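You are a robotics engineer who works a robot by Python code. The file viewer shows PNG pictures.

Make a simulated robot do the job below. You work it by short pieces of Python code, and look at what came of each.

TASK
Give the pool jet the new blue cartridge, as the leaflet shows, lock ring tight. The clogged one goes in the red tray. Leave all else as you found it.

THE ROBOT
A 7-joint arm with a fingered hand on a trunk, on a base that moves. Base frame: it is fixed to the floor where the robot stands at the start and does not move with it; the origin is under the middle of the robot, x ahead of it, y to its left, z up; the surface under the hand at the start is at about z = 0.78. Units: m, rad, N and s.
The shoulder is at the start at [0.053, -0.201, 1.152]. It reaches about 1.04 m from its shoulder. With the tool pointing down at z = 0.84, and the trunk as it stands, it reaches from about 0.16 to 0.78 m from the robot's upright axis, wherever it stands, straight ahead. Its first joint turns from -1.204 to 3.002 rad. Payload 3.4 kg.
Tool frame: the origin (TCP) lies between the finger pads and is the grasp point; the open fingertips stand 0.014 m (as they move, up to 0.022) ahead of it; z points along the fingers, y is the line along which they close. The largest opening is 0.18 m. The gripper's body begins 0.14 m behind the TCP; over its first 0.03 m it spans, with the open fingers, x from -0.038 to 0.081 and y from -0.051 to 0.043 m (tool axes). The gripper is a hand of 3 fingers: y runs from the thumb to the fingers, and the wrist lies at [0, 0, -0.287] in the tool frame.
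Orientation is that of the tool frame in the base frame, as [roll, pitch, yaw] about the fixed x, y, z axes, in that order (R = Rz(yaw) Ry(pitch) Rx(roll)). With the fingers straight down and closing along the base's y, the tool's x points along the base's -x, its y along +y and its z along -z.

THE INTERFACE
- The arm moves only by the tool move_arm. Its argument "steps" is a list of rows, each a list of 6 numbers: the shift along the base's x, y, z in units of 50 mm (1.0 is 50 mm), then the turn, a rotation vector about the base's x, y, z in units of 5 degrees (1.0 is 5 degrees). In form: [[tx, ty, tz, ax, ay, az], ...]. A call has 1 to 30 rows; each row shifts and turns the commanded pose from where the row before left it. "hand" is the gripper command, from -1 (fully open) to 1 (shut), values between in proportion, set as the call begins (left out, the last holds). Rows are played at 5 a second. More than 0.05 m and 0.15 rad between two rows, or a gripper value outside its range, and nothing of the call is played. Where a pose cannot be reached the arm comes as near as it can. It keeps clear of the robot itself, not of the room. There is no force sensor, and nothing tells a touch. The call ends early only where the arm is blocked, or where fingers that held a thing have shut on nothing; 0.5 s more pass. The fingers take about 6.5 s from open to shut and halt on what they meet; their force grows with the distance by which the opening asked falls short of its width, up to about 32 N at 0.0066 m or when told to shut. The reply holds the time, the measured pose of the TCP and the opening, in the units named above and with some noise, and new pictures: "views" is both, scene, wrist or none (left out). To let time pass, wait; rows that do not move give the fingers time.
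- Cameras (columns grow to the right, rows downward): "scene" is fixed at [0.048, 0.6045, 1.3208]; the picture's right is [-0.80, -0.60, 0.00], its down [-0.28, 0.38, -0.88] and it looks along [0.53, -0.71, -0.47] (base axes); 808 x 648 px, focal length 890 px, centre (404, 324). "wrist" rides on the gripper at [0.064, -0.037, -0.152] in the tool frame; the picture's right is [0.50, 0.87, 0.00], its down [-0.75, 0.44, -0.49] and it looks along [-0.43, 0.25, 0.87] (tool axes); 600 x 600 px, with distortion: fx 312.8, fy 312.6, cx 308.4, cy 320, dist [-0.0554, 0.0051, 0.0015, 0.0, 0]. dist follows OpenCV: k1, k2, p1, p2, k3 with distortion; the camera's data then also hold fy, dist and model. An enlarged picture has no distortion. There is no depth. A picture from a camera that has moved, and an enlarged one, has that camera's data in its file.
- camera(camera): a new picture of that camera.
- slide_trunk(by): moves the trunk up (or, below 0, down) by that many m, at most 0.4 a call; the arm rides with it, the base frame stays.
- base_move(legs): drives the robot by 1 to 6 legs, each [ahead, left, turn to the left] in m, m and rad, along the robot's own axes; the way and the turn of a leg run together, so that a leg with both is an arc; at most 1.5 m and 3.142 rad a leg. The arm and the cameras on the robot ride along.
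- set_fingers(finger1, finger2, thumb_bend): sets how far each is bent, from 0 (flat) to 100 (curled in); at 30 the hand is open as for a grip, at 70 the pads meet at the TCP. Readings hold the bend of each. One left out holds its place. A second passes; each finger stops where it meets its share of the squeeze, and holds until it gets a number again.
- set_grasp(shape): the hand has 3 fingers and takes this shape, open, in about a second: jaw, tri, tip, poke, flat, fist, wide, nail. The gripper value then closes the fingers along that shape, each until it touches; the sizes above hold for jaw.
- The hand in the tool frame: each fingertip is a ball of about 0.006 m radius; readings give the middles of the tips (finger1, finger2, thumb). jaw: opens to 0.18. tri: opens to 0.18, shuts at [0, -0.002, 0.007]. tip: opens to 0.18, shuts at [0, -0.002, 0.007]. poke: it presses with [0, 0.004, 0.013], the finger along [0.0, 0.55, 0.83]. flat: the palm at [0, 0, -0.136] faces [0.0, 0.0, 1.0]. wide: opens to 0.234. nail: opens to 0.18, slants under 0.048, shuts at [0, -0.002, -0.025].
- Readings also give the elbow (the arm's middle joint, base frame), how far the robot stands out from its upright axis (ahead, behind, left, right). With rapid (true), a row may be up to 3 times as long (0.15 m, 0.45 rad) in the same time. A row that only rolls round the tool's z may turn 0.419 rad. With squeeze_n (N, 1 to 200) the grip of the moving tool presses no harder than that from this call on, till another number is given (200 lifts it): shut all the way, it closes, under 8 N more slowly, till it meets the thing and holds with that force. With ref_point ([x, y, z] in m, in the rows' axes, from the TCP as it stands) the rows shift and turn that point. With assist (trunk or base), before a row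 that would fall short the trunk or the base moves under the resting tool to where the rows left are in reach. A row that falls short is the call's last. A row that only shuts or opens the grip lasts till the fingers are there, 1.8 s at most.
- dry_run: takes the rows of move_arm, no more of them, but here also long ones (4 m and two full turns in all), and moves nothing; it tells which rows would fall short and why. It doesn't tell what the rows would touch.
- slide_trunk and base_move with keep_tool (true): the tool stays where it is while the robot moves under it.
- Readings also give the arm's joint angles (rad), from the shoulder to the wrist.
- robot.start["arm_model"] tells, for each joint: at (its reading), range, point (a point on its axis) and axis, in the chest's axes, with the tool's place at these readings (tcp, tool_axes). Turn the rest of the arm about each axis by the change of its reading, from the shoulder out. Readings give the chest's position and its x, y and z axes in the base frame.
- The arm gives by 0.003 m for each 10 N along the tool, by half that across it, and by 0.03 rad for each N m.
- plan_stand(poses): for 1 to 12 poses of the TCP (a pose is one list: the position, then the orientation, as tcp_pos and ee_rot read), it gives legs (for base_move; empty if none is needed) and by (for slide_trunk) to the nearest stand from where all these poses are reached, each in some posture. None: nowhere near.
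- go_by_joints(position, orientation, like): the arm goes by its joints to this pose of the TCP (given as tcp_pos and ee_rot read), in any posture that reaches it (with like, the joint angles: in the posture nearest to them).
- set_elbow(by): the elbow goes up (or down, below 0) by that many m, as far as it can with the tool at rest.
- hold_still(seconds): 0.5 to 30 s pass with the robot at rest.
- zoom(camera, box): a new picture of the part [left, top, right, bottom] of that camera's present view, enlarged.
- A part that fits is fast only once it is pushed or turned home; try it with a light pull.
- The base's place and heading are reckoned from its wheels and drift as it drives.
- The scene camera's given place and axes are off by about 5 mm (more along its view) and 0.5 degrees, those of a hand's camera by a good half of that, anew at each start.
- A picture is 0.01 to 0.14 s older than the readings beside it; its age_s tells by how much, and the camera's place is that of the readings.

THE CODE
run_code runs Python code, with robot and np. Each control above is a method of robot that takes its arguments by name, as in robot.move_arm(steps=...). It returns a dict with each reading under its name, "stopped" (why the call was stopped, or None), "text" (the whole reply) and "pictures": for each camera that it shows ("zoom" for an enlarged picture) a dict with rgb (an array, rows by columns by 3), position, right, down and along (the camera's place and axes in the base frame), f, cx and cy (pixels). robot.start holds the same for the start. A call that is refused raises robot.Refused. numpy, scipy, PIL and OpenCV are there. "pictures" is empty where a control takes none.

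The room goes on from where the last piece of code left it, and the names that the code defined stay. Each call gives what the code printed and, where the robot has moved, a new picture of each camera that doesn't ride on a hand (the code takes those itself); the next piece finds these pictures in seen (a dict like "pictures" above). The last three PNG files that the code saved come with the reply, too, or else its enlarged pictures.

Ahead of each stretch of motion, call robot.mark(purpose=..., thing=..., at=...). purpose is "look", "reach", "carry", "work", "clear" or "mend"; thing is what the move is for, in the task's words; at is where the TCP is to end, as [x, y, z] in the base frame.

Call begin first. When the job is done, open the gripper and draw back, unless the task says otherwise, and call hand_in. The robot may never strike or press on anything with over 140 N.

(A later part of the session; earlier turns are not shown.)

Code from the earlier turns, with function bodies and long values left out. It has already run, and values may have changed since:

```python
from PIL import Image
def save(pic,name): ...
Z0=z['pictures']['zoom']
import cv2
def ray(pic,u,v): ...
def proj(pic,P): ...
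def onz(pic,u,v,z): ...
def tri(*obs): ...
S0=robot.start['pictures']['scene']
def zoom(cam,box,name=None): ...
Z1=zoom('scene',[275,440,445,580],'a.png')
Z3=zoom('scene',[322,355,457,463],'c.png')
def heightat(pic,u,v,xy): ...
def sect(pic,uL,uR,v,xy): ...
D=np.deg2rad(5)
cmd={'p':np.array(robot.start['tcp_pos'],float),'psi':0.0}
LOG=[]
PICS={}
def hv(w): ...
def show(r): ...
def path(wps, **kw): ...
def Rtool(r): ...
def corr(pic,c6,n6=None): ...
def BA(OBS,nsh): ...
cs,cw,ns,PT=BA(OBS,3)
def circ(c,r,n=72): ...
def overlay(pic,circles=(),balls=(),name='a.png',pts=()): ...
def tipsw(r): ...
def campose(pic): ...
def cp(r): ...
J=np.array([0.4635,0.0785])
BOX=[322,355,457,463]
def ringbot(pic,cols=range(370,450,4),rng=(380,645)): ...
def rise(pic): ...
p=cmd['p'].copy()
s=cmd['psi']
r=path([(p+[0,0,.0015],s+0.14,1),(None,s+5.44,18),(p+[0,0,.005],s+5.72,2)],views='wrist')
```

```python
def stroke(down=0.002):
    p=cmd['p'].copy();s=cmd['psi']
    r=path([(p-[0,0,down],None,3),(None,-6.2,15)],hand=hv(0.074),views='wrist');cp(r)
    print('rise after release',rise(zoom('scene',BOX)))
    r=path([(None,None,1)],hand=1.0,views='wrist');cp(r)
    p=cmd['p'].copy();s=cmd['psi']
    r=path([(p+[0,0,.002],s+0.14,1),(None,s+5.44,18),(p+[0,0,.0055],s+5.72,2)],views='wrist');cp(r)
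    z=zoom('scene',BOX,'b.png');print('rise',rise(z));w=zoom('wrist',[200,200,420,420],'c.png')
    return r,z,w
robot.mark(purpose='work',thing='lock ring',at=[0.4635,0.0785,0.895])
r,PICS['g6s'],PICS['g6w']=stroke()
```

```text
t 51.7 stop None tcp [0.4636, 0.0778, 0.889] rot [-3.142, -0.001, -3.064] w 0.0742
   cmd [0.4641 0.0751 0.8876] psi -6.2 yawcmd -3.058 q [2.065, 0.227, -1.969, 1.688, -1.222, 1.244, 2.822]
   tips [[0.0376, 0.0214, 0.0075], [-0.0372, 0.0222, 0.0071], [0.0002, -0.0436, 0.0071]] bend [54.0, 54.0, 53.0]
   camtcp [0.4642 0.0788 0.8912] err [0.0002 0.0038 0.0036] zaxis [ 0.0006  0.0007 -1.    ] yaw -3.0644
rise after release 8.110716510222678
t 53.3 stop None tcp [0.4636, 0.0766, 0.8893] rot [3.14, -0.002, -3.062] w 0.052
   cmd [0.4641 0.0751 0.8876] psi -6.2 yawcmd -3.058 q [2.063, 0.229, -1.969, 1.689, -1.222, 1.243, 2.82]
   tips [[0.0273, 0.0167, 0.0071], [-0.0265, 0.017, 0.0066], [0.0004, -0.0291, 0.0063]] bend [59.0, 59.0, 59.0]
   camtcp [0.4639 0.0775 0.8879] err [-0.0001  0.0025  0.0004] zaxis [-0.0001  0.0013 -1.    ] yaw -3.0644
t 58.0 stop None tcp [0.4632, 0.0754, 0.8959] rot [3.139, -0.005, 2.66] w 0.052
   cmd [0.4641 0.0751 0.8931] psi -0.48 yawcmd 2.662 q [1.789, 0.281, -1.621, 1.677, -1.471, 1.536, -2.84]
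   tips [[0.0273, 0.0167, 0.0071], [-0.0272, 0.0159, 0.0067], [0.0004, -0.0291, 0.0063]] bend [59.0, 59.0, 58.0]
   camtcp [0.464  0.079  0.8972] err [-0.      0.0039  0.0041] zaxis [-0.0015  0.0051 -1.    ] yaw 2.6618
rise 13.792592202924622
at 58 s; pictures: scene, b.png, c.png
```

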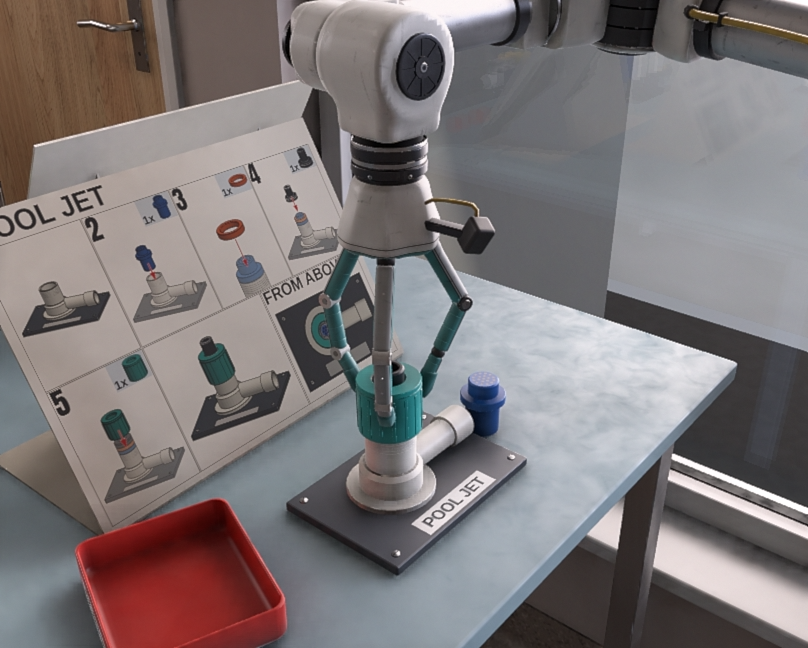

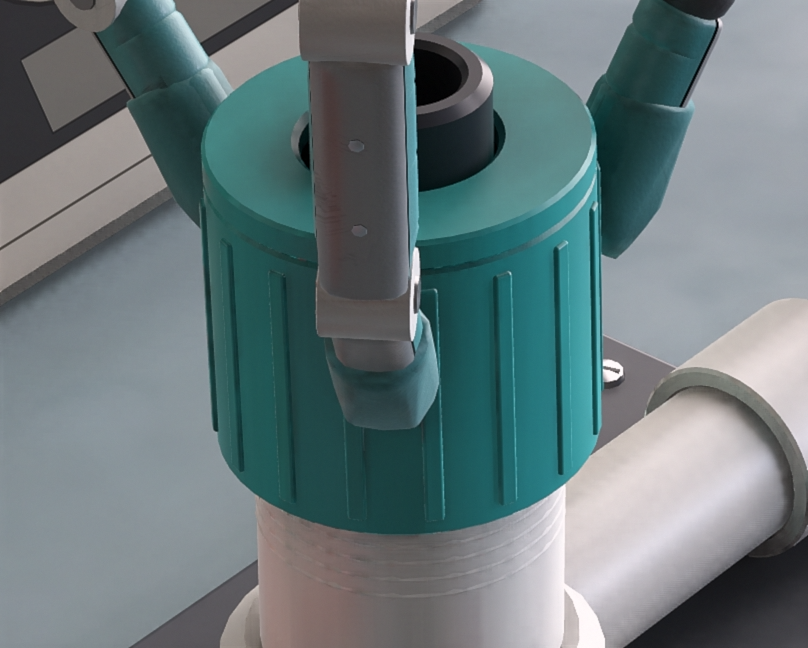

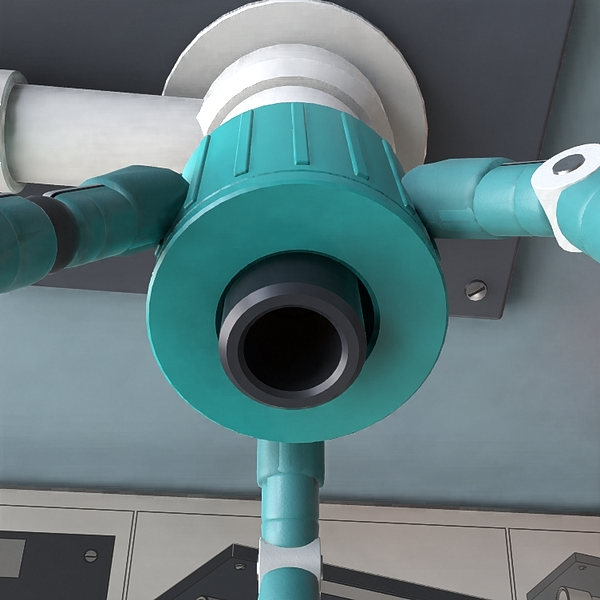

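```python
robot.mark(purpose='carry',thing='lock ring',at=[0.46,-0.22,0.818])
p=cmd['p'].copy()
r=path([(p+[-.0004,-.0013,.003],None,1),(p+[-.0004,-.0013,.04],None,6)],views='wrist');cp(r)
PICS['g7s']=zoom('scene',[295,320,485,472],'b.png');PICS['g7w']=zoom('wrist',[200,200,420,420],'c.png')
```

```text
t 59.8 stop None tcp [0.4622, 0.0755, 0.9354] rot [3.139, -0.005, 2.658] w 0.052
   cmd [0.4637 0.0738 0.9331] psi -0.48 yawcmd 2.662 q [1.838, 0.283, -1.578, 1.669, -1.417, 1.59, -2.843]
   tips [[0.0273, 0.0167, 0.0071], [-0.0272, 0.0159, 0.0067], [0.0004, -0.0291, 0.0063]] bend [59.0, 59.0, 58.0]
   camtcp [0.4619 0.0772 0.9369] err [-0.0018  0.0034  0.0039] zaxis [-0.0026  0.0056 -1.    ] yaw 2.6584
at 60 s; pictures: scene, b.png, c.png
```

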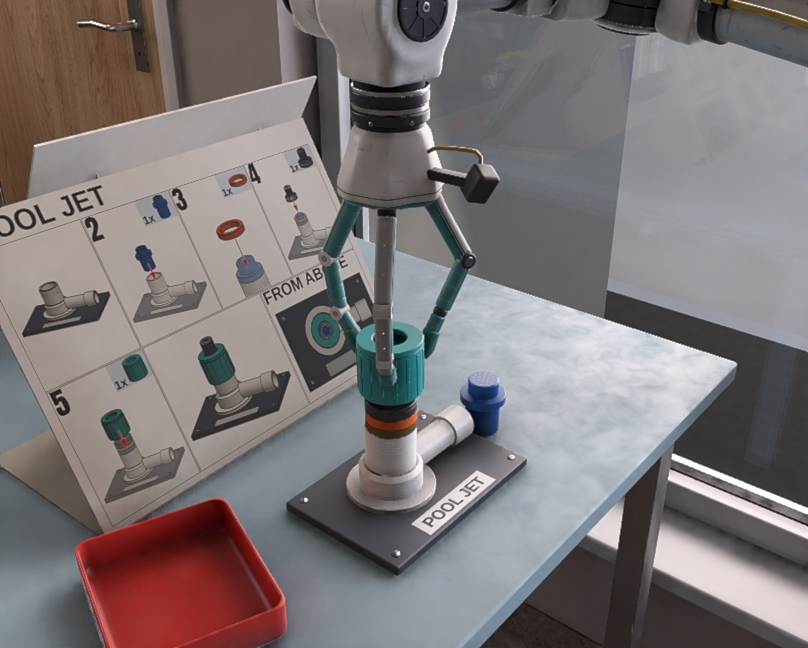

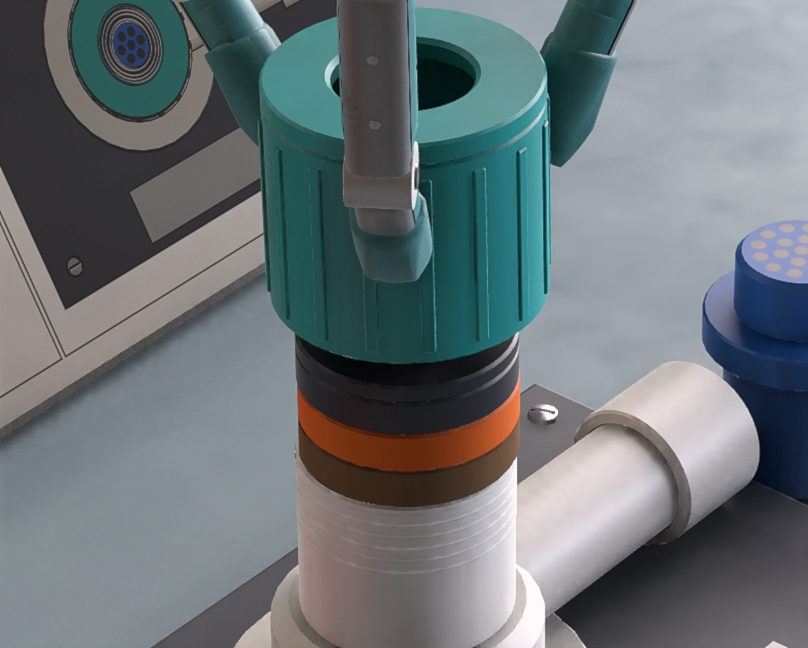

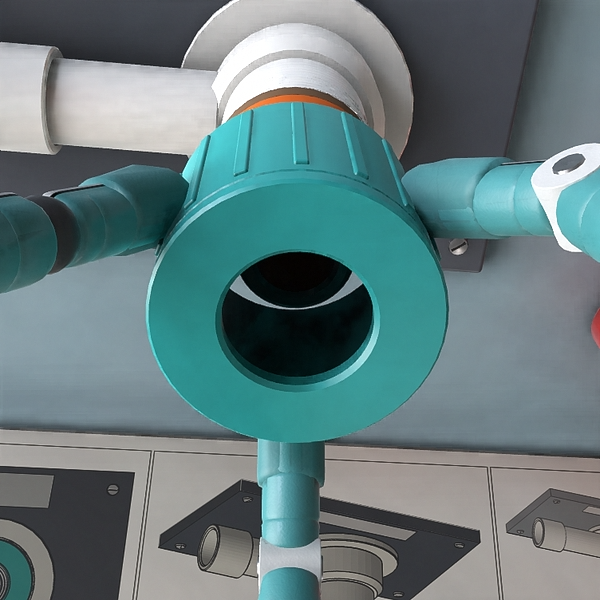

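```python
def nearz(pic,v,c,r,u=None):
    q=corr(pic,cs); d=q['position'][:2]-c[:2]; d/=np.linalg.norm(d); xy=c[:2]+r*d
    if u is None: u=proj(q,np.r_[xy,0.85])[0,0]
    return round(heightat(q,u,v,xy)[0],4)
g=PICS['g7s']
for n,v,r_ in [('neck top',508,.0235),('flange top',472,.0238),('washer top',435,.0238),('nozzle flange top',385,.0238),('ring bottom',363,.029)]: print(n,nearz(g,v,J,r_))
print('ring bottom at start',nearz(Z3,610,J,.029))
q=corr(Z1,cs);c=onz(q,582,590,0.7903);print('table',heightat(q,581,629,c[:2]))
K=PT['K'][:2]
print('cart bottom',nearz(Z0,313,K,.0165,u=580),'flange bottom',nearz(Z0,225,K,.0238,u=580),'flange top',nearz(Z0,203,K,.0238,u=580))
q=corr(Z0,cs)
print(sect(q,533,640,125,K),sect(q,507,662,175,K),sect(q,526,640,240,K))
q=corr(S0,cs)
print('edge',onz(q,736,366,.78),onz(q,465,640,.78),onz(q,360,239,.78),'leaflet',onz(q,104,533,.78),onz(q,402,357,.78))
SP={'ring':np.array([0.415,-0.238]),'nozzle':np.array([0.505,-0.17]),'washer':np.array([0.372,-0.128])}
overlay(q,circles=[(np.r_[v,z],.027) for v in SP.values() for z in(.78,.82)],name='a.png')
def dry(wps):
    rows=[];p=cmd['p'].copy();s=cmd['psi']
    for P,S in wps:
        P=np.array(P,float);rows+=[[float(x) for x in[*((P-p)/.05/2),0,0,(S-s)/D/2]]]*2;p=P;s=S
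    print(robot.dry_run(steps=rows)['text'])
dry([([*J,.97],-.5),([*SP['ring'],.9],-3.54),([*SP['ring'],.81],-3.54),([*SP['nozzle'],.81],-3.54),([*SP['washer'],.79],-3.54),([*J,.97],-3.54),([.5,.29,.82],-3.54)])
```

```text
neck top 0.86
flange top 0.8692
washer top 0.8784
nozzle flange top 0.8906
ring bottom 0.8994
ring bottom at start 0.8451
table (np.float64(0.7809232777078854), array(0.0002))
cart bottom 0.7809 flange bottom 0.8176 flange top 0.8254
(np.float64(0.8377), 0.0001, np.float64(0.032)) (np.float64(0.8199), -0.0, np.float64(0.0468)) (np.float64(0.7964), -0.0005, np.float64(0.0349))
edge [ 0.2832 -0.3507  0.78  ] [0.3103 0.1832 0.78  ] [ 0.8839 -0.384   0.78  ] leaflet [0.6356 0.2752 0.78  ] [ 0.6106 -0.1323  0.78  ]
every row is in reach
fingertips at the last pose, as now bent (base frame): [[0.517, 0.266, 0.816], [0.468, 0.288, 0.816], [0.51, 0.319, 0.817]]
at 60 s; pictures: scene, a.png
```

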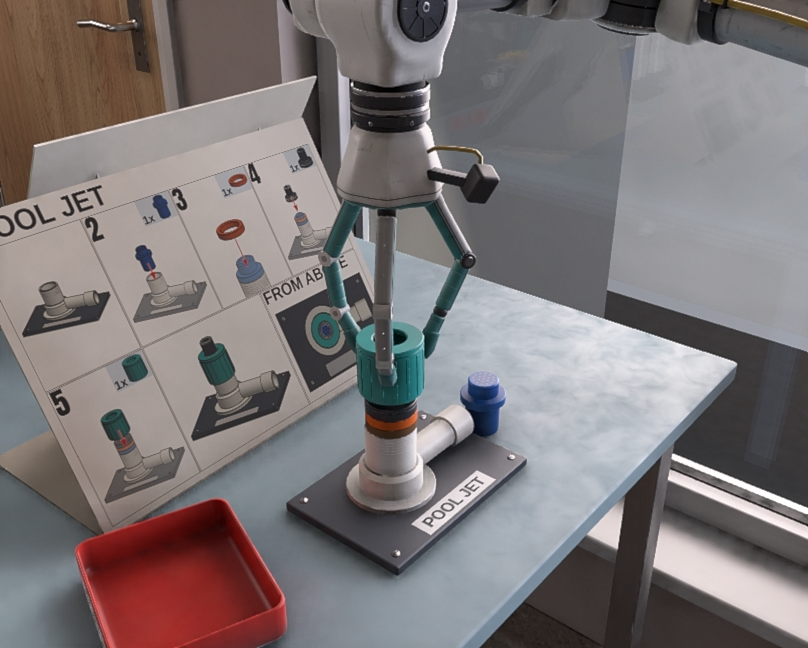

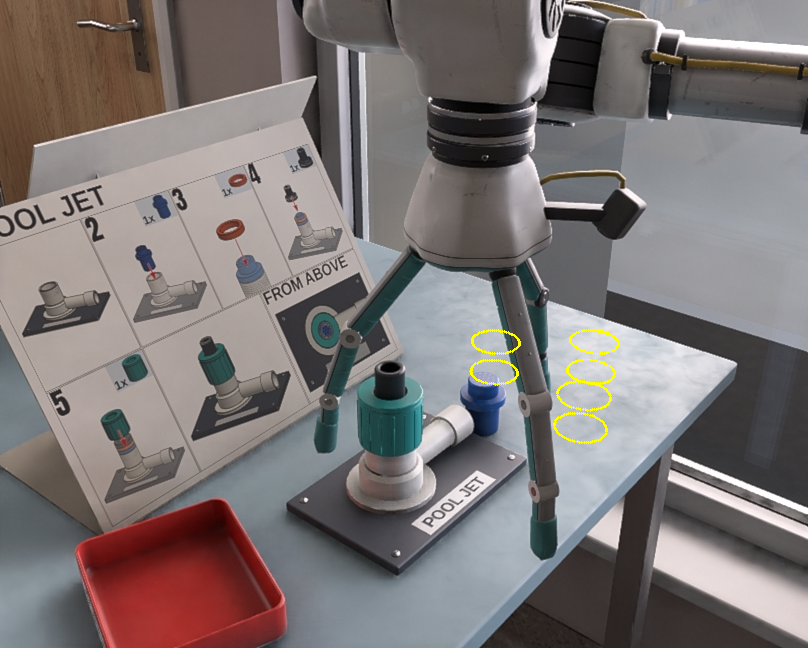

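```python
SP={'ring':np.array([0.387,-0.25]),'nozzle':np.array([0.495,-0.195]),'washer':np.array([0.374,-0.131])}
def bez(P0,P1,P2,P3,n,s0=None,s1=None):
    P0,P1,P2,P3=map(np.array,(P0,P1,P2,P3));out=[]
    for i in range(1,n+1):
        t=i/n; out.append(((1-t)**3*P0+3*(1-t)**2*t*P1+3*(1-t)*t*t*P2+t**3*P3,None if s0 is None else s0+(s1-s0)*t,1))
    return out
p=cmd['p'].copy();a=np.r_[p[:2],0.964];b=np.r_[SP['ring'],0.845]
r=path([(a,None,3)]+bez(a,a+[0,0,.04],b+[0,0,.12],b,21,cmd['psi'],-3.54)+[(np.r_[SP['ring'],0.823],None,3)],views='wrist');cp(r)
def sbox(P,w=135):
    u,v=proj(corr(S0,cs),P)[0]; return [u-w/2,v-w*.4,u+w/2,v+w*.4]
z=zoom('scene',sbox(np.r_[SP['ring'],.81]),'b.png');PICS['h1s']=z;PICS['h1w']=zoom('wrist',[200,200,420,420],'c.png')
PICS['stack']=zoom('scene',BOX,'a.png')
```

```text
t 64.2 stop stopped in row 21: the arm was blocked; the commanded pose is now the measured one tcp [0.4008, -0.1921, 0.9243] rot [-3.141, -0.001, 0.404] w 0.052
   cmd [ 0.387 -0.25   0.823] psi -3.54 yawcmd -0.398 q [1.995, 1.049, -1.765, 2.157, -1.403, 1.553, -0.881]
   tips [[0.0263, 0.0157, 0.0067], [-0.0261, 0.016, 0.0063], [0.0004, -0.0291, 0.0063]] bend [59.0, 59.0, 58.0]
t: 64.2
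tcp_pos: [0.4008, -0.1921, 0.9243]
ee_rot: [-3.141, -0.001, 0.404]
gripper_width: 0.052
shape: jaw
bend: [59.0, 59.0, 58.0]
fingertips: [[0.0263, 0.0157, 0.0067], [-0.0261, 0.016, 0.0063], [0.0004, -0.0291, 0.0063]]
joint angles: [1.995, 1.049, -1.765, 2.157, -1.403, 1.553, -0.881]
elbow: [0.2642, -0.5174, 1.2137]
joints allow a turn about the tool's z of: [3.84, -2.094]
trunk travel left (down, up): [-0.261, 0.281]
robot x, y, heading: [0.0008, 0.0035, 0.003]
stands out: [0.507, 0.255, 0.238, 0.597]
chest position: [0.0376, -0.0045, 1.1549]
chest axes: [[0.9935, 0.0004, -0.1137], [0.0, 1.0, 0.0039], [0.1137, -0.0039, 0.9935]]
stopped in row 21: the arm was blocked; the commanded pose is now the measured one
   camtcp [ 0.3992 -0.1913  0.9256] err [0.0122 0.0587 0.1026] zaxis [-0.0009 -0.0019 -1.    ] yaw 0.4028
at 64 s; pictures: scene, b.png, c.png, a.png
```

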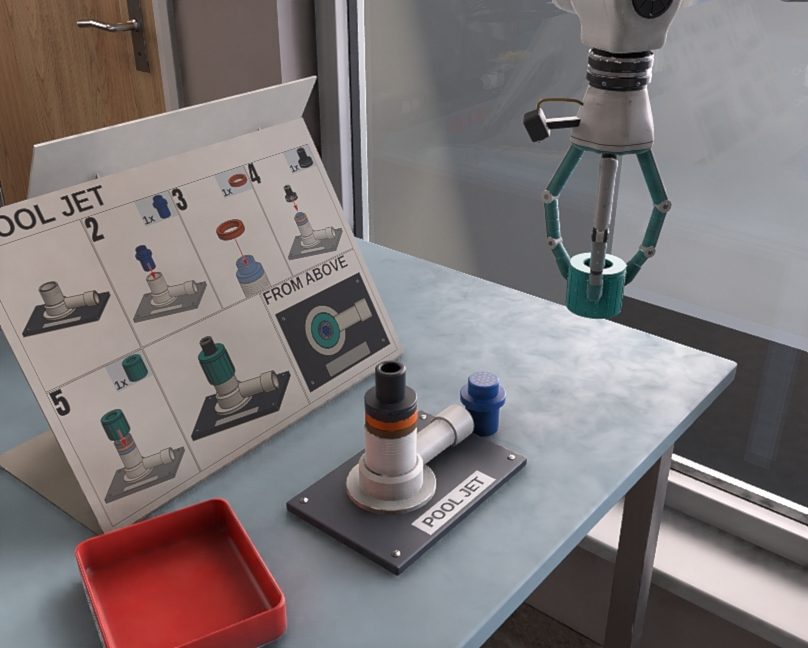

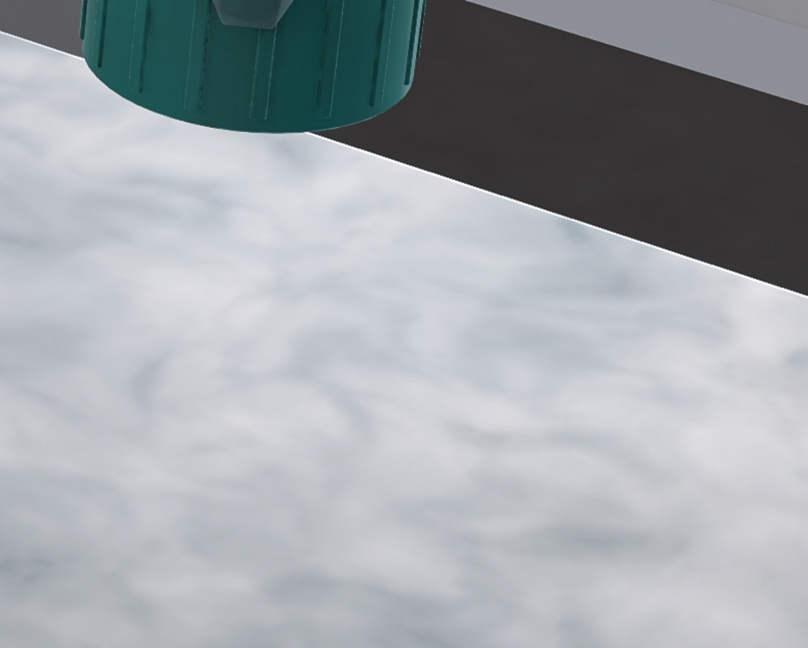

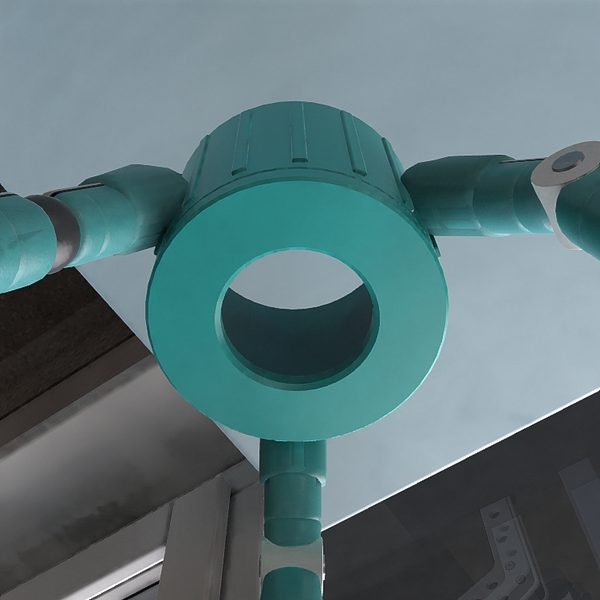

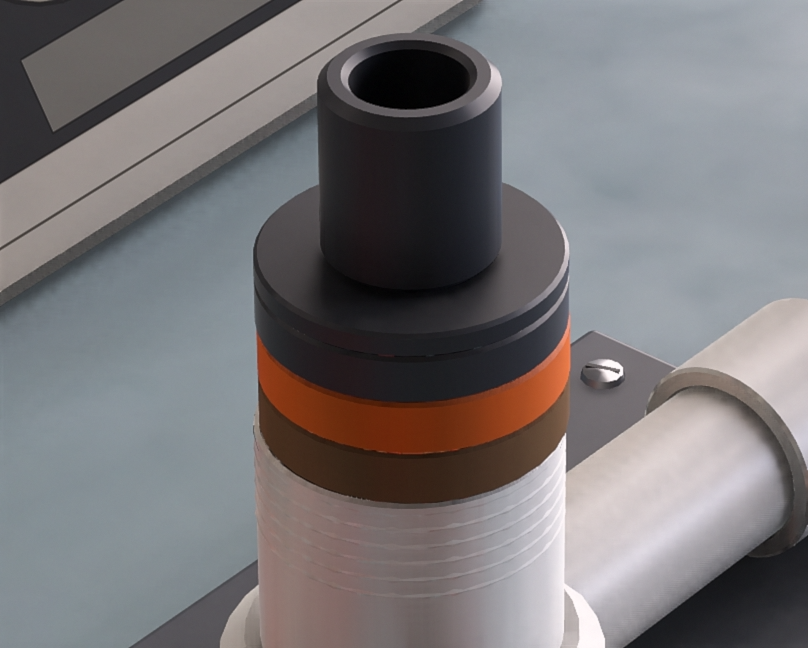

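```python
wb=r['pictures']['wrist'];PICS['wb']=wb;save(wb,'a.png')
zs=zoom('scene',[500,380,808,627],'b.png');PICS['win']=zs
PICS['wbz']=zoom('wrist',[80,330,350,600],'c.png')
for c,rr in LOG: print(rr['tcp_pos'],rr['elbow'],rr['stands out'],rr['robot x, y, heading'])
```

```text
[0.4085, 0.1163, 0.9768] [0.4269, -0.2376, 1.2493] [0.529, 0.255, 0.238, 0.295] [0.0008, 0.0035, 0.003]
[0.4535, 0.0821, 0.9595] [0.399, -0.2631, 1.3165] [0.566, 0.255, 0.238, 0.337] [0.0008, 0.0035, 0.003]
[0.4626, 0.0786, 0.879] [0.4137, -0.2575, 1.279] [0.574, 0.255, 0.238, 0.332] [0.0008, 0.0035, 0.003]
[0.4635, 0.0756, 0.8777] [0.4121, -0.2591, 1.2805] [0.574, 0.255, 0.238, 0.334] [0.0008, 0.0035, 0.003]
[0.4658, 0.0775, 0.8784] [0.423, -0.268, 1.245] [0.576, 0.255, 0.238, 0.339] [0.0008, 0.0035, 0.003]
[0.4622, 0.0779, 0.8803] [0.4316, -0.2749, 1.1931] [0.57, 0.255, 0.238, 0.341] [0.0008, 0.0035, 0.003]
[0.4623, 0.0777, 0.8806] [0.4323, -0.2775, 1.1911] [0.571, 0.255, 0.238, 0.341] [0.0008, 0.0035, 0.003]
[0.4623, 0.0769, 0.8859] [0.4106, -0.2607, 1.2876] [0.573, 0.255, 0.238, 0.332] [0.0008, 0.0035, 0.003]
[0.4627, 0.0761, 0.8847] [0.4109, -0.2569, 1.2872] [0.574, 0.255, 0.238, 0.333] [0.0008, 0.0035, 0.003]
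[0.4614, 0.0777, 0.8878] [0.4277, -0.2757, 1.1925] [0.571, 0.255, 0.238, 0.342] [0.0007, 0.0035, 0.003]
[0.4627, 0.0776, 0.8871] [0.4104, -0.2574, 1.281] [0.573, 0.255, 0.238, 0.332] [0.0008, 0.0035, 0.003]
[0.464, 0.0749, 0.8857] [0.411, -0.2594, 1.2839] [0.574, 0.255, 0.238, 0.334] [0.0008, 0.0035, 0.003]
[0.4617, 0.0766, 0.8889] [0.429, -0.2773, 1.191] [0.569, 0.255, 0.238, 0.341] [0.0008, 0.0035, 0.003]
[0.4636, 0.0778, 0.889] [0.4141, -0.2587, 1.2842] [0.575, 0.255, 0.238, 0.333] [0.0008, 0.0035, 0.003]
[0.4636, 0.0766, 0.8893] [0.4129, -0.2616, 1.2829] [0.575, 0.255, 0.238, 0.334] [0.0008, 0.0035, 0.003]
[0.4632, 0.0754, 0.8959] [0.4299, -0.2796, 1.192] [0.572, 0.255, 0.238, 0.341] [0.0008, 0.0035, 0.003]
[0.4622, 0.0755, 0.9354] [0.4267, -0.2784, 1.2107] [0.571, 0.255, 0.238, 0.341] [0.0008, 0.0035, 0.003]
[0.4008, -0.1921, 0.9243] [0.2642, -0.5174, 1.2137] [0.507, 0.255, 0.238, 0.597] [0.0008, 0.0035, 0.003]
at 64 s; pictures: a.png, b.png, c.png
```

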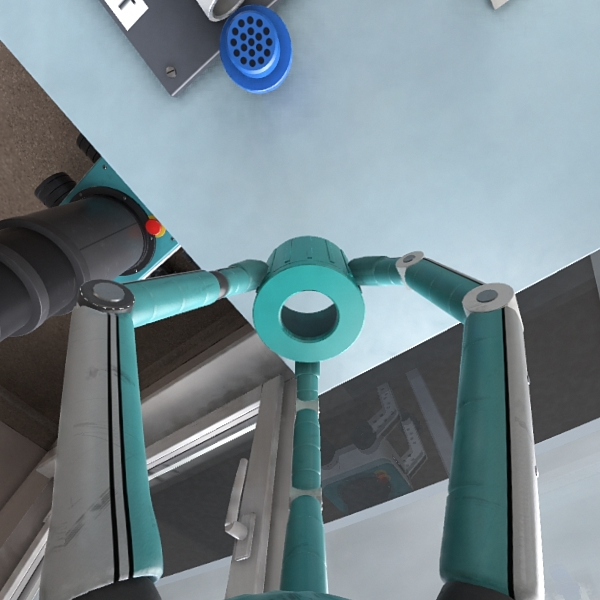

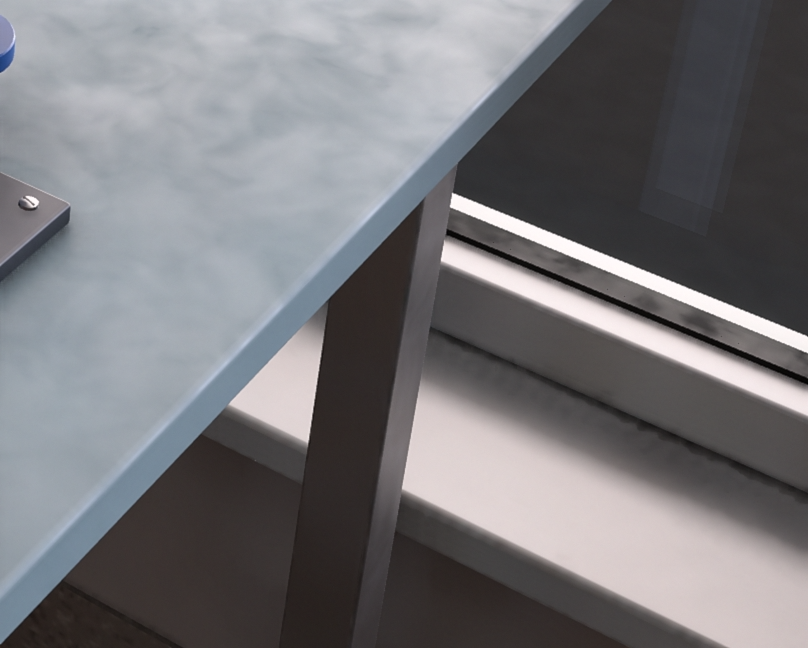

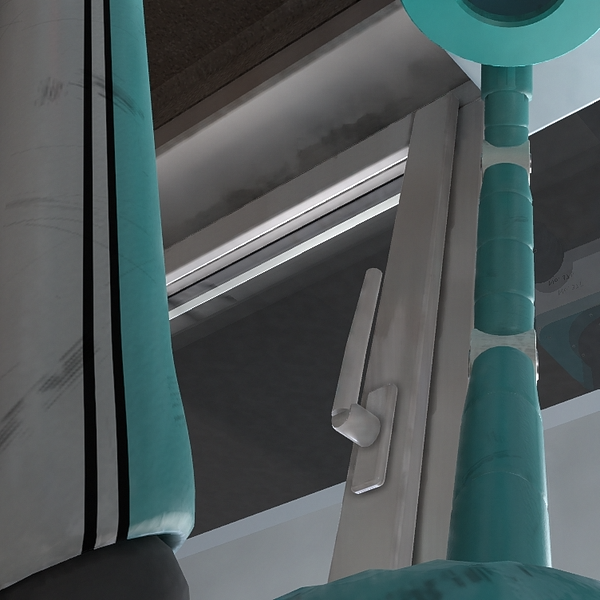

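```python
im=PICS['w1']['rgb'][480:600,360:480];Image.fromarray(im).resize((600,600),Image.BICUBIC).save('a.png')
print('handle',tri((corr(PICS['w1'],cw),427,555),(corr(wb,cw),241,531)))
print('handle tip',tri((corr(PICS['w1'],cw),404,497),(corr(wb,cw),243,461)))
def plane(pic,a,b):
    o,d1=ray(pic,*a);_,d2=ray(pic,*b);n=np.cross(d1,d2);n/=np.linalg.norm(n);return n,n@o
n1,c1=plane(corr(zs,cs),(453,194),(808,339));n2,c2=plane(corr(PICS['wbz'],cw),(170,319),(399,201))
for x in(0.1,0.3,0.5): print('glass bottom edge',x,np.linalg.solve(np.array([n1,n2,[1,0,0]]),[c1,c2,x]))
def elb(xy,U=0.381,F=0.353):
    d=np.array(xy)-[0.053,-0.2];L=np.linalg.norm(d);a=np.arctan2(d[1],d[0])-np.arccos((U*U+L*L-F*F)/(2*U*L));return np.array([.053+U*np.cos(a),-.2+U*np.sin(a)])
for xy in[(0.4008,-0.1921),(0.392,-0.228),(0.575,-0.24),(0.485,-0.168),(0.372,-0.125),J]: print(xy,elb(xy))
print([w[0] for w in bez(a,a+[0,0,.04],b+[0,0,.12],b,21)][13:19])
print('cart top',onz(corr(wb,cw),252,42,PT['K'][2]),'screw A',onz(corr(wb,cw),170,72,PT['A'][2]),'leaflet corner',onz(corr(wb,cw),497,10,.781))
```

```text
handle (array([ 0.0372, -0.4931,  0.8187]), [0.0004, 0.0004])
handle tip (array([ 0.0271, -0.4773,  0.6922]), [0.0008, 0.0008])
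glass bottom edge 0.1 [ 0.1    -0.6535  0.3965]
glass bottom edge 0.3 [ 0.3    -0.6598  0.3991]
glass bottom edge 0.5 [ 0.5    -0.6661  0.4017]
(0.4008, -0.1921) [ 0.2637 -0.5174]
(0.392, -0.228) [ 0.2259 -0.5395]
(0.575, -0.24) [ 0.3139 -0.4776]
(0.485, -0.168) [ 0.3145 -0.4771]
(0.372, -0.125) [ 0.3179 -0.4738]
[0.4635 0.0785] [ 0.427  -0.2726]
[array([ 0.4069, -0.1661,  0.9381]), array([ 0.4022, -0.1858,  0.9281]), array([ 0.398 , -0.2037,  0.917 ]), array([ 0.3943, -0.2192,  0.9048]), array([ 0.3912, -0.2321,  0.8915]), array([ 0.389 , -0.2417,  0.8771])]
cart top [ 0.4547 -0.0642  0.8409] screw A [ 0.3954 -0.0255  0.791 ] leaflet corner [ 0.6151 -0.1387  0.781 ]
at 64 s; pictures: a.png
```

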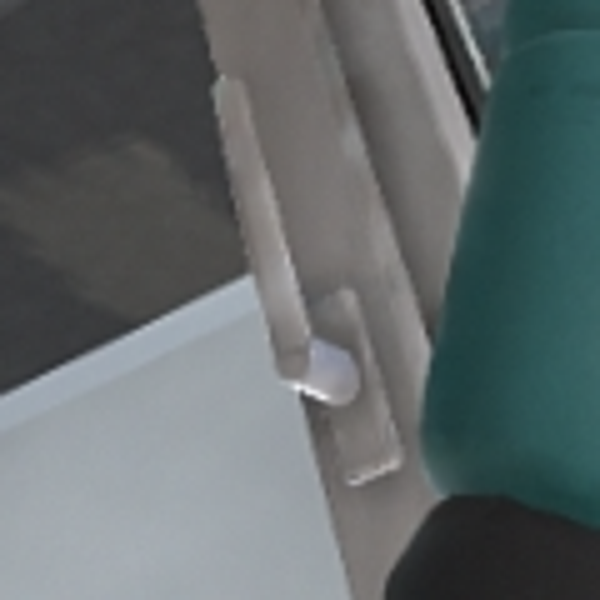

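```python
SP={'ring':np.array([0.585,-0.238]),'nozzle':np.array([0.502,-0.161]),'washer':np.array([0.365,-0.115])}
p0,R0=campose(wb);cmd['p']=p0.copy();cmd['psi']=0.403-np.pi
robot.mark(purpose='carry',thing='lock ring',at=[0.585,-0.238,0.818])
b=np.r_[SP['ring'],0.84]
w=bez(p0,p0+[.09,0.005,0],b+[0,0,.06],b,12)
w=[(P,max(-3.54,cmd['psi']-0.1*(i+1)),1) for i,(P,_,_) in enumerate(w)]
print([elb(P[:2])[1].round(3) for P,_,_ in w])
r=path(w+[(np.r_[SP['ring'],0.826],None,2)],views='wrist');cp(r);print(r['elbow'],r['stands out'])
PICS['h1s']=zoom('scene',sbox(np.r_[SP['ring'],.81]),'b.png');PICS['h1w']=zoom('wrist',[200,200,420,420],'c.png')
```

```text
[np.float64(-0.511), np.float64(-0.506), np.float64(-0.501), np.float64(-0.496), np.float64(-0.491), np.float64(-0.487), np.float64(-0.483), np.float64(-0.479), np.float64(-0.476), np.float64(-0.474), np.float64(-0.472), np.float64(-0.472)]
t 67.5 stop None tcp [0.5879, -0.2395, 0.8246] rot [-3.139, -0.002, -0.398] w 0.0521
   cmd [ 0.585 -0.238  0.826] psi -3.54 yawcmd -0.398 q [1.803, 0.866, -1.852, 1.539, -1.494, 1.382, -0.515]
   tips [[0.0263, 0.0157, 0.0067], [-0.0265, 0.0159, 0.0066], [0.0004, -0.0291, 0.0063]] bend [59.0, 59.0, 58.0]
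   camtcp [ 0.5859 -0.238   0.8258] err [ 0.0009  0.     -0.0002] zaxis [ 0.0033  0.0007 -1.    ] yaw -0.4008
[0.3237, -0.4738, 1.1803] [0.685, 0.255, 0.238, 0.559]
at 67 s; pictures: scene, b.png, c.png
```

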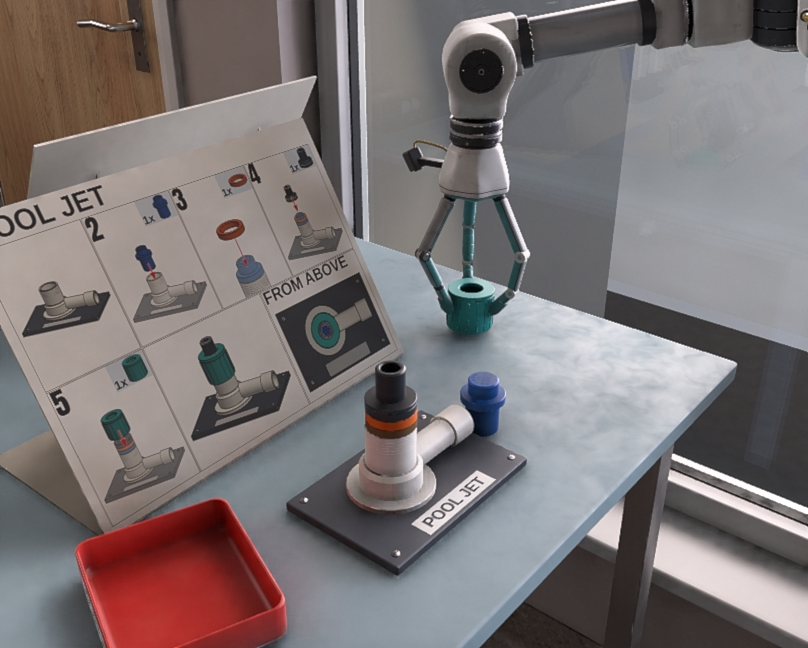

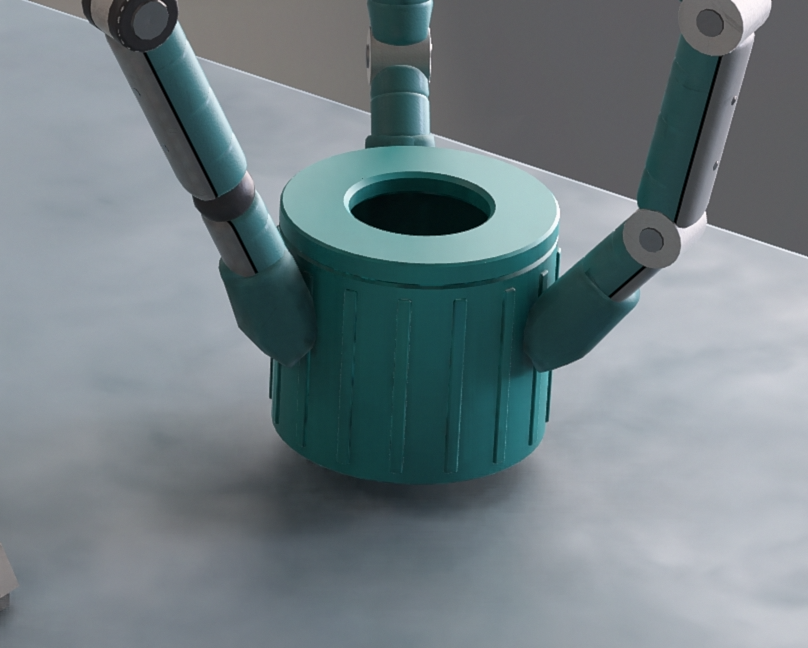

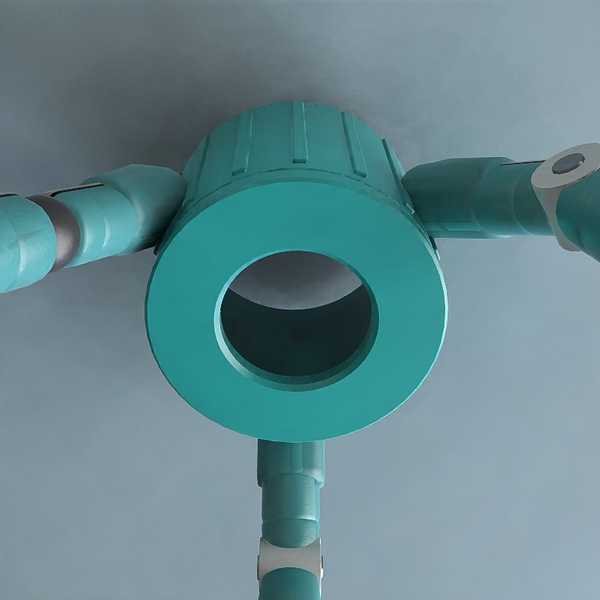

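```python
print('bottom z',nearz(PICS['h1s'],484,np.array([.5859,-.238]),.029,u=408))
def shift(p1,p2,box):
    x0,y0,x1,y1=box
    A=cv2.cvtColor(p1['rgb'],cv2.COLOR_RGB2GRAY);B=cv2.cvtColor(p2['rgb'],cv2.COLOR_RGB2GRAY)
    m=cv2.matchTemplate(B,A[y0:y1,x0:x1],cv2.TM_CCOEFF_NORMED);_,mx,_,(x,y)=cv2.minMaxLoc(m)
    def sub(a,b,c): return 0.5*(a-c)/(a-2*b+c)
    try: dx=sub(*m[y,x-1:x+2]);dy=sub(*m[y-1:y+2,x])
    except Exception: dx=dy=0
    return round(x+dx-x0,2),round(y+dy-y0,2),round(mx,3)
r=path([(np.r_[SP['ring'],0.8168],None,4)],views='wrist');cp(r)
PICS['h2s']=zoom('scene',sbox(np.r_[SP['ring'],.81]),'b.png');PICS['h2w']=zoom('wrist',[200,200,420,420],'c.png')
q=corr(PICS['h2s'],cs);print(shift(PICS['h1s'],PICS['h2s'],(290,160,550,300)),proj(q,np.r_[SP['ring'],.83])-proj(q,np.r_[SP['ring'],.831]))
print(shift(PICS['h1w'],PICS['h2w'],(150,180,440,440)))
```

```text
bottom z 0.788
t 68.5 stop None tcp [0.5869, -0.2392, 0.8167] rot [-3.141, -0.002, -0.398] w 0.0521
   cmd [ 0.585  -0.238   0.8168] psi -3.54 yawcmd -0.398 q [1.789, 0.862, -1.854, 1.534, -1.501, 1.372, -0.515]
   tips [[0.0269, 0.0154, 0.0061], [-0.0265, 0.0159, 0.0066], [-0.0004, -0.0294, 0.0066]] bend [59.0, 59.0, 58.0]
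   camtcp [ 0.5863 -0.2396  0.8172] err [ 0.0013 -0.0016  0.0004] zaxis [ 0.0017 -0.0028 -1.    ] yaw -0.3973
(np.float32(-3.05), np.float32(31.93), 0.99) [[-0.153   4.3294]]
(np.float32(-3.03), np.float32(-1.31), 0.902)
at 68 s; pictures: scene, b.png, c.png
```

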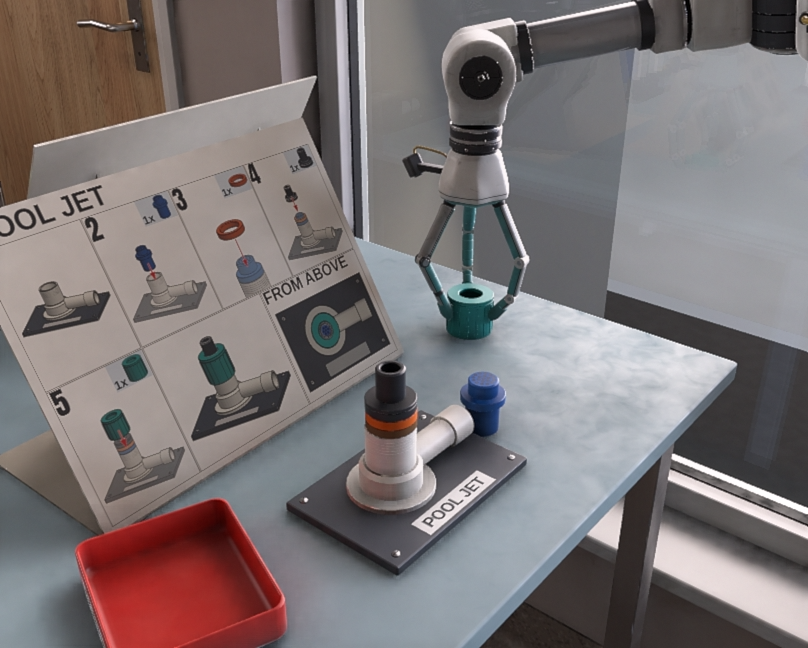

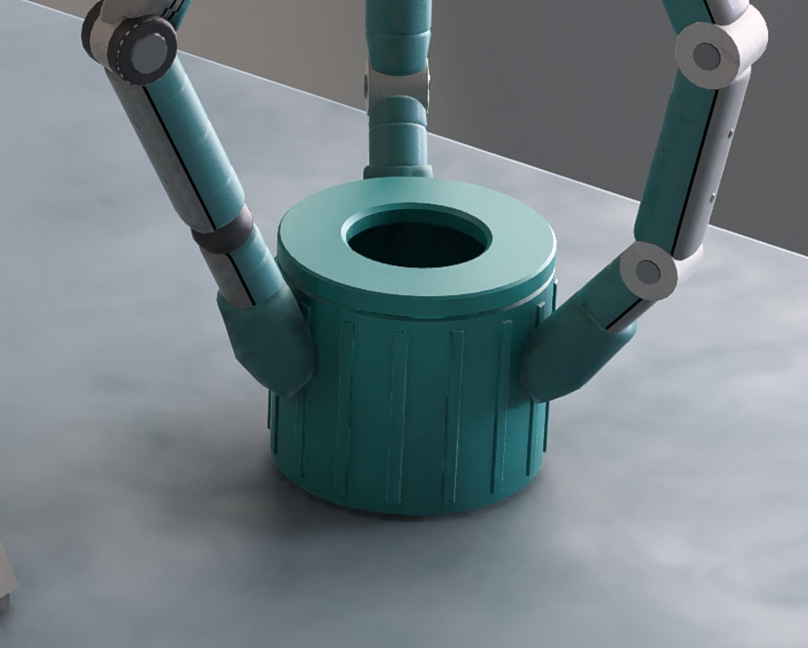

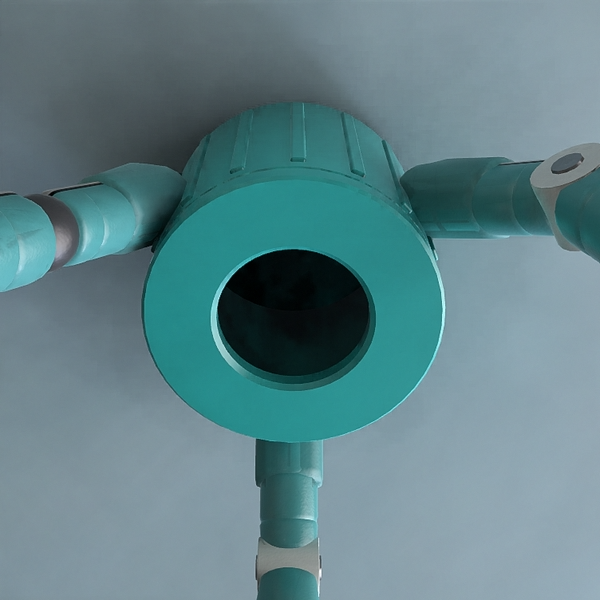

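```python
q=corr(S0,cs);o,d=ray(q,305,118);LT=o+d*(-0.146-o[1])/d[1];print('leaflet top corner',LT)
assert LT[0]>0.70
robot.mark(purpose='clear',thing='lock ring',at=[0.585,-0.238,0.86])
r=path([(None,None,1)],hand=hv(0.078),views='wrist');cp(r)
PICS['h3s']=zoom('scene',sbox(np.r_[SP['ring'],.81]));PICS['h3w']=zoom('wrist',[200,200,420,420])
print(shift(PICS['h2s'],PICS['h3s'],(290,190,550,330)))
a=np.r_[SP['ring'],0.858];b=np.r_[J,0.945]
robot.mark(purpose='reach',thing='nozzle',at=[0.4635,0.0785,0.912])
r=path([(a,None,3)]+bez(a,a+[-.03,0,.08],b+[0,-.08,.035],b,16),views='wrist');cp(r);print(r['elbow'])
PICS['n1s']=zoom('scene',[295,320,485,472]);PICS['n1w']=zoom('wrist',[220,200,400,380])
overlay(corr(PICS['n1s'],cs),balls=tipsw(r),circles=[(PT['N'],.012)],name='b.png')
overlay(corr(PICS['n1w'],cw),balls=tipsw(r),circles=[(PT['N'],.012),(np.r_[J,.8906],.0235)],name='c.png')
PICS['n1wf']=zoom('wrist',[170,60,470,360],'a.png')
```

```text
leaflet top corner [ 0.761  -0.146   1.0423]
t 69.8 stop None tcp [0.5876, -0.2378, 0.8148] rot [-3.141, -0.002, -0.398] w 0.078
   cmd [ 0.585  -0.238   0.8168] psi -3.54 yawcmd -0.398 q [1.789, 0.86, -1.854, 1.532, -1.501, 1.37, -0.517]
   tips [[0.0377, 0.0226, 0.0069], [-0.039, 0.0233, 0.007], [0.0002, -0.0446, 0.0069]] bend [53.0, 53.0, 53.0]
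   camtcp [ 0.5856 -0.2391  0.8169] err [ 0.0006 -0.0011  0.0001] zaxis [ 0.0023 -0.0022 -1.    ] yaw -0.4005
(np.float32(-3.82), np.float32(1.81), 0.982)
t 74.1 stop None tcp [0.4638, 0.0788, 0.9446] rot [3.135, -0.001, -0.4] w 0.078
   cmd [0.4635 0.0785 0.945 ] psi -3.54 yawcmd -0.398 q [1.969, 0.262, -1.721, 1.649, -1.302, 1.487, 0.182]
   tips [[0.0377, 0.0226, 0.0069], [-0.039, 0.0233, 0.007], [0.0002, -0.0446, 0.0069]] bend [53.0, 53.0, 53.0]
   camtcp [0.4635 0.0799 0.9468] err [0.     0.0014 0.0018] zaxis [-0.0056 -0.007  -1.    ] yaw -0.398
[0.4192, -0.2679, 1.2606]
at 74 s; pictures: scene, b.png, c.png, a.png
```

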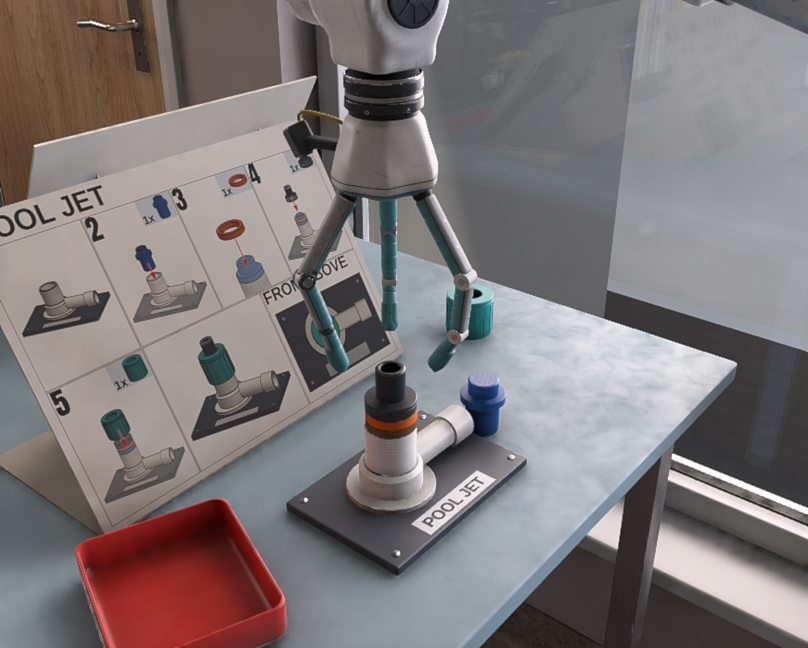

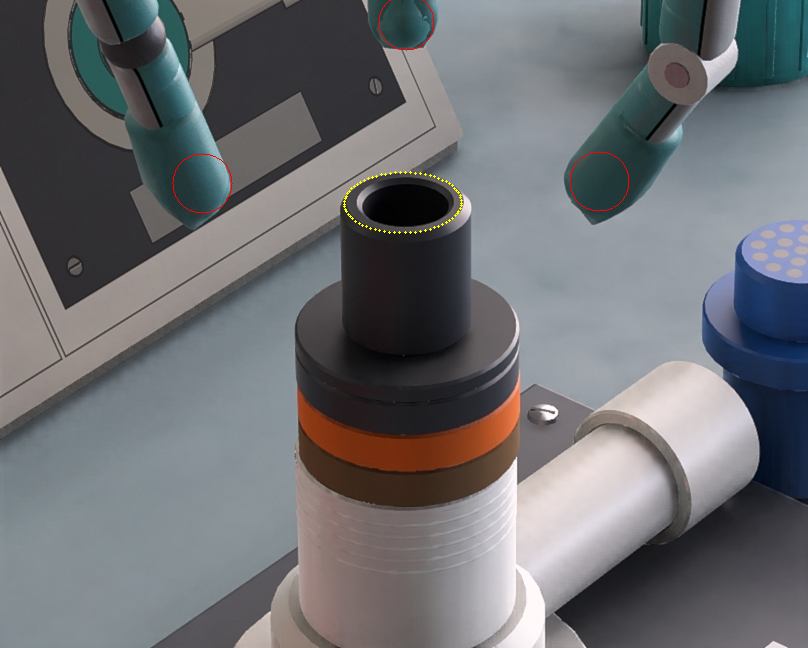

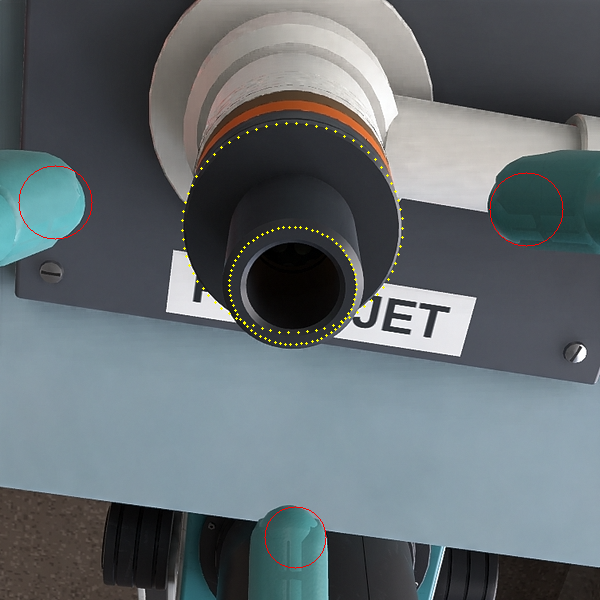

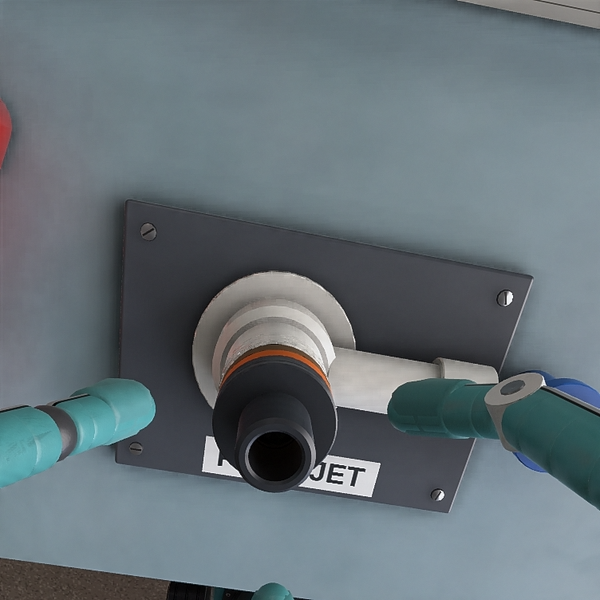

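```python
JC=np.array([0.4632,0.0773])
r=path([(np.r_[JC,0.9115],None,5)],hand=hv(0.042),views='wrist');cp(r)
PICS['n2s']=zoom('scene',BOX);PICS['n2w']=zoom('wrist',[220,200,400,380])
r=path([(None,None,1)],hand=1.0,squeeze_n=12,views='wrist');cp(r)
PICS['n3s']=zoom('scene',BOX,'b.png');PICS['n3w']=zoom('wrist',[220,200,400,380],'c.png')
NOZ_Z=cmd['p'][2]
```

```text
t 75.7 stop None tcp [0.4646, 0.0756, 0.9103] rot [3.137, -0.001, -0.398] w 0.0422
   cmd [0.4632 0.0773 0.9115] psi -3.54 yawcmd -0.398 q [1.922, 0.271, -1.751, 1.67, -1.353, 1.443, 0.194]
   tips [[0.0244, 0.0149, 0.0079], [-0.0246, 0.014, 0.0077], [-0.0001, -0.028, 0.0063]] bend [60.0, 60.0, 60.0]
   camtcp [0.4644 0.0766 0.9125] err [ 0.0012 -0.0007  0.001 ] zaxis [-0.0028 -0.0046 -1.    ] yaw -0.3994
t 77.1 stop None tcp [0.4645, 0.0758, 0.9104] rot [3.137, -0.001, -0.397] w 0.0229
   cmd [0.4632 0.0773 0.9115] psi -3.54 yawcmd -0.398 q [1.922, 0.271, -1.751, 1.67, -1.353, 1.443, 0.194]
   tips [[0.0146, 0.0092, 0.0069], [-0.0146, 0.0087, 0.0072], [-0.0002, -0.0175, 0.006]] bend [65.0, 65.0, 65.0]
   camtcp [0.4643 0.0768 0.9127] err [ 0.0011 -0.0005  0.0012] zaxis [-0.0032 -0.0044 -1.    ] yaw -0.399
at 77 s; pictures: scene, b.png, c.png
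```

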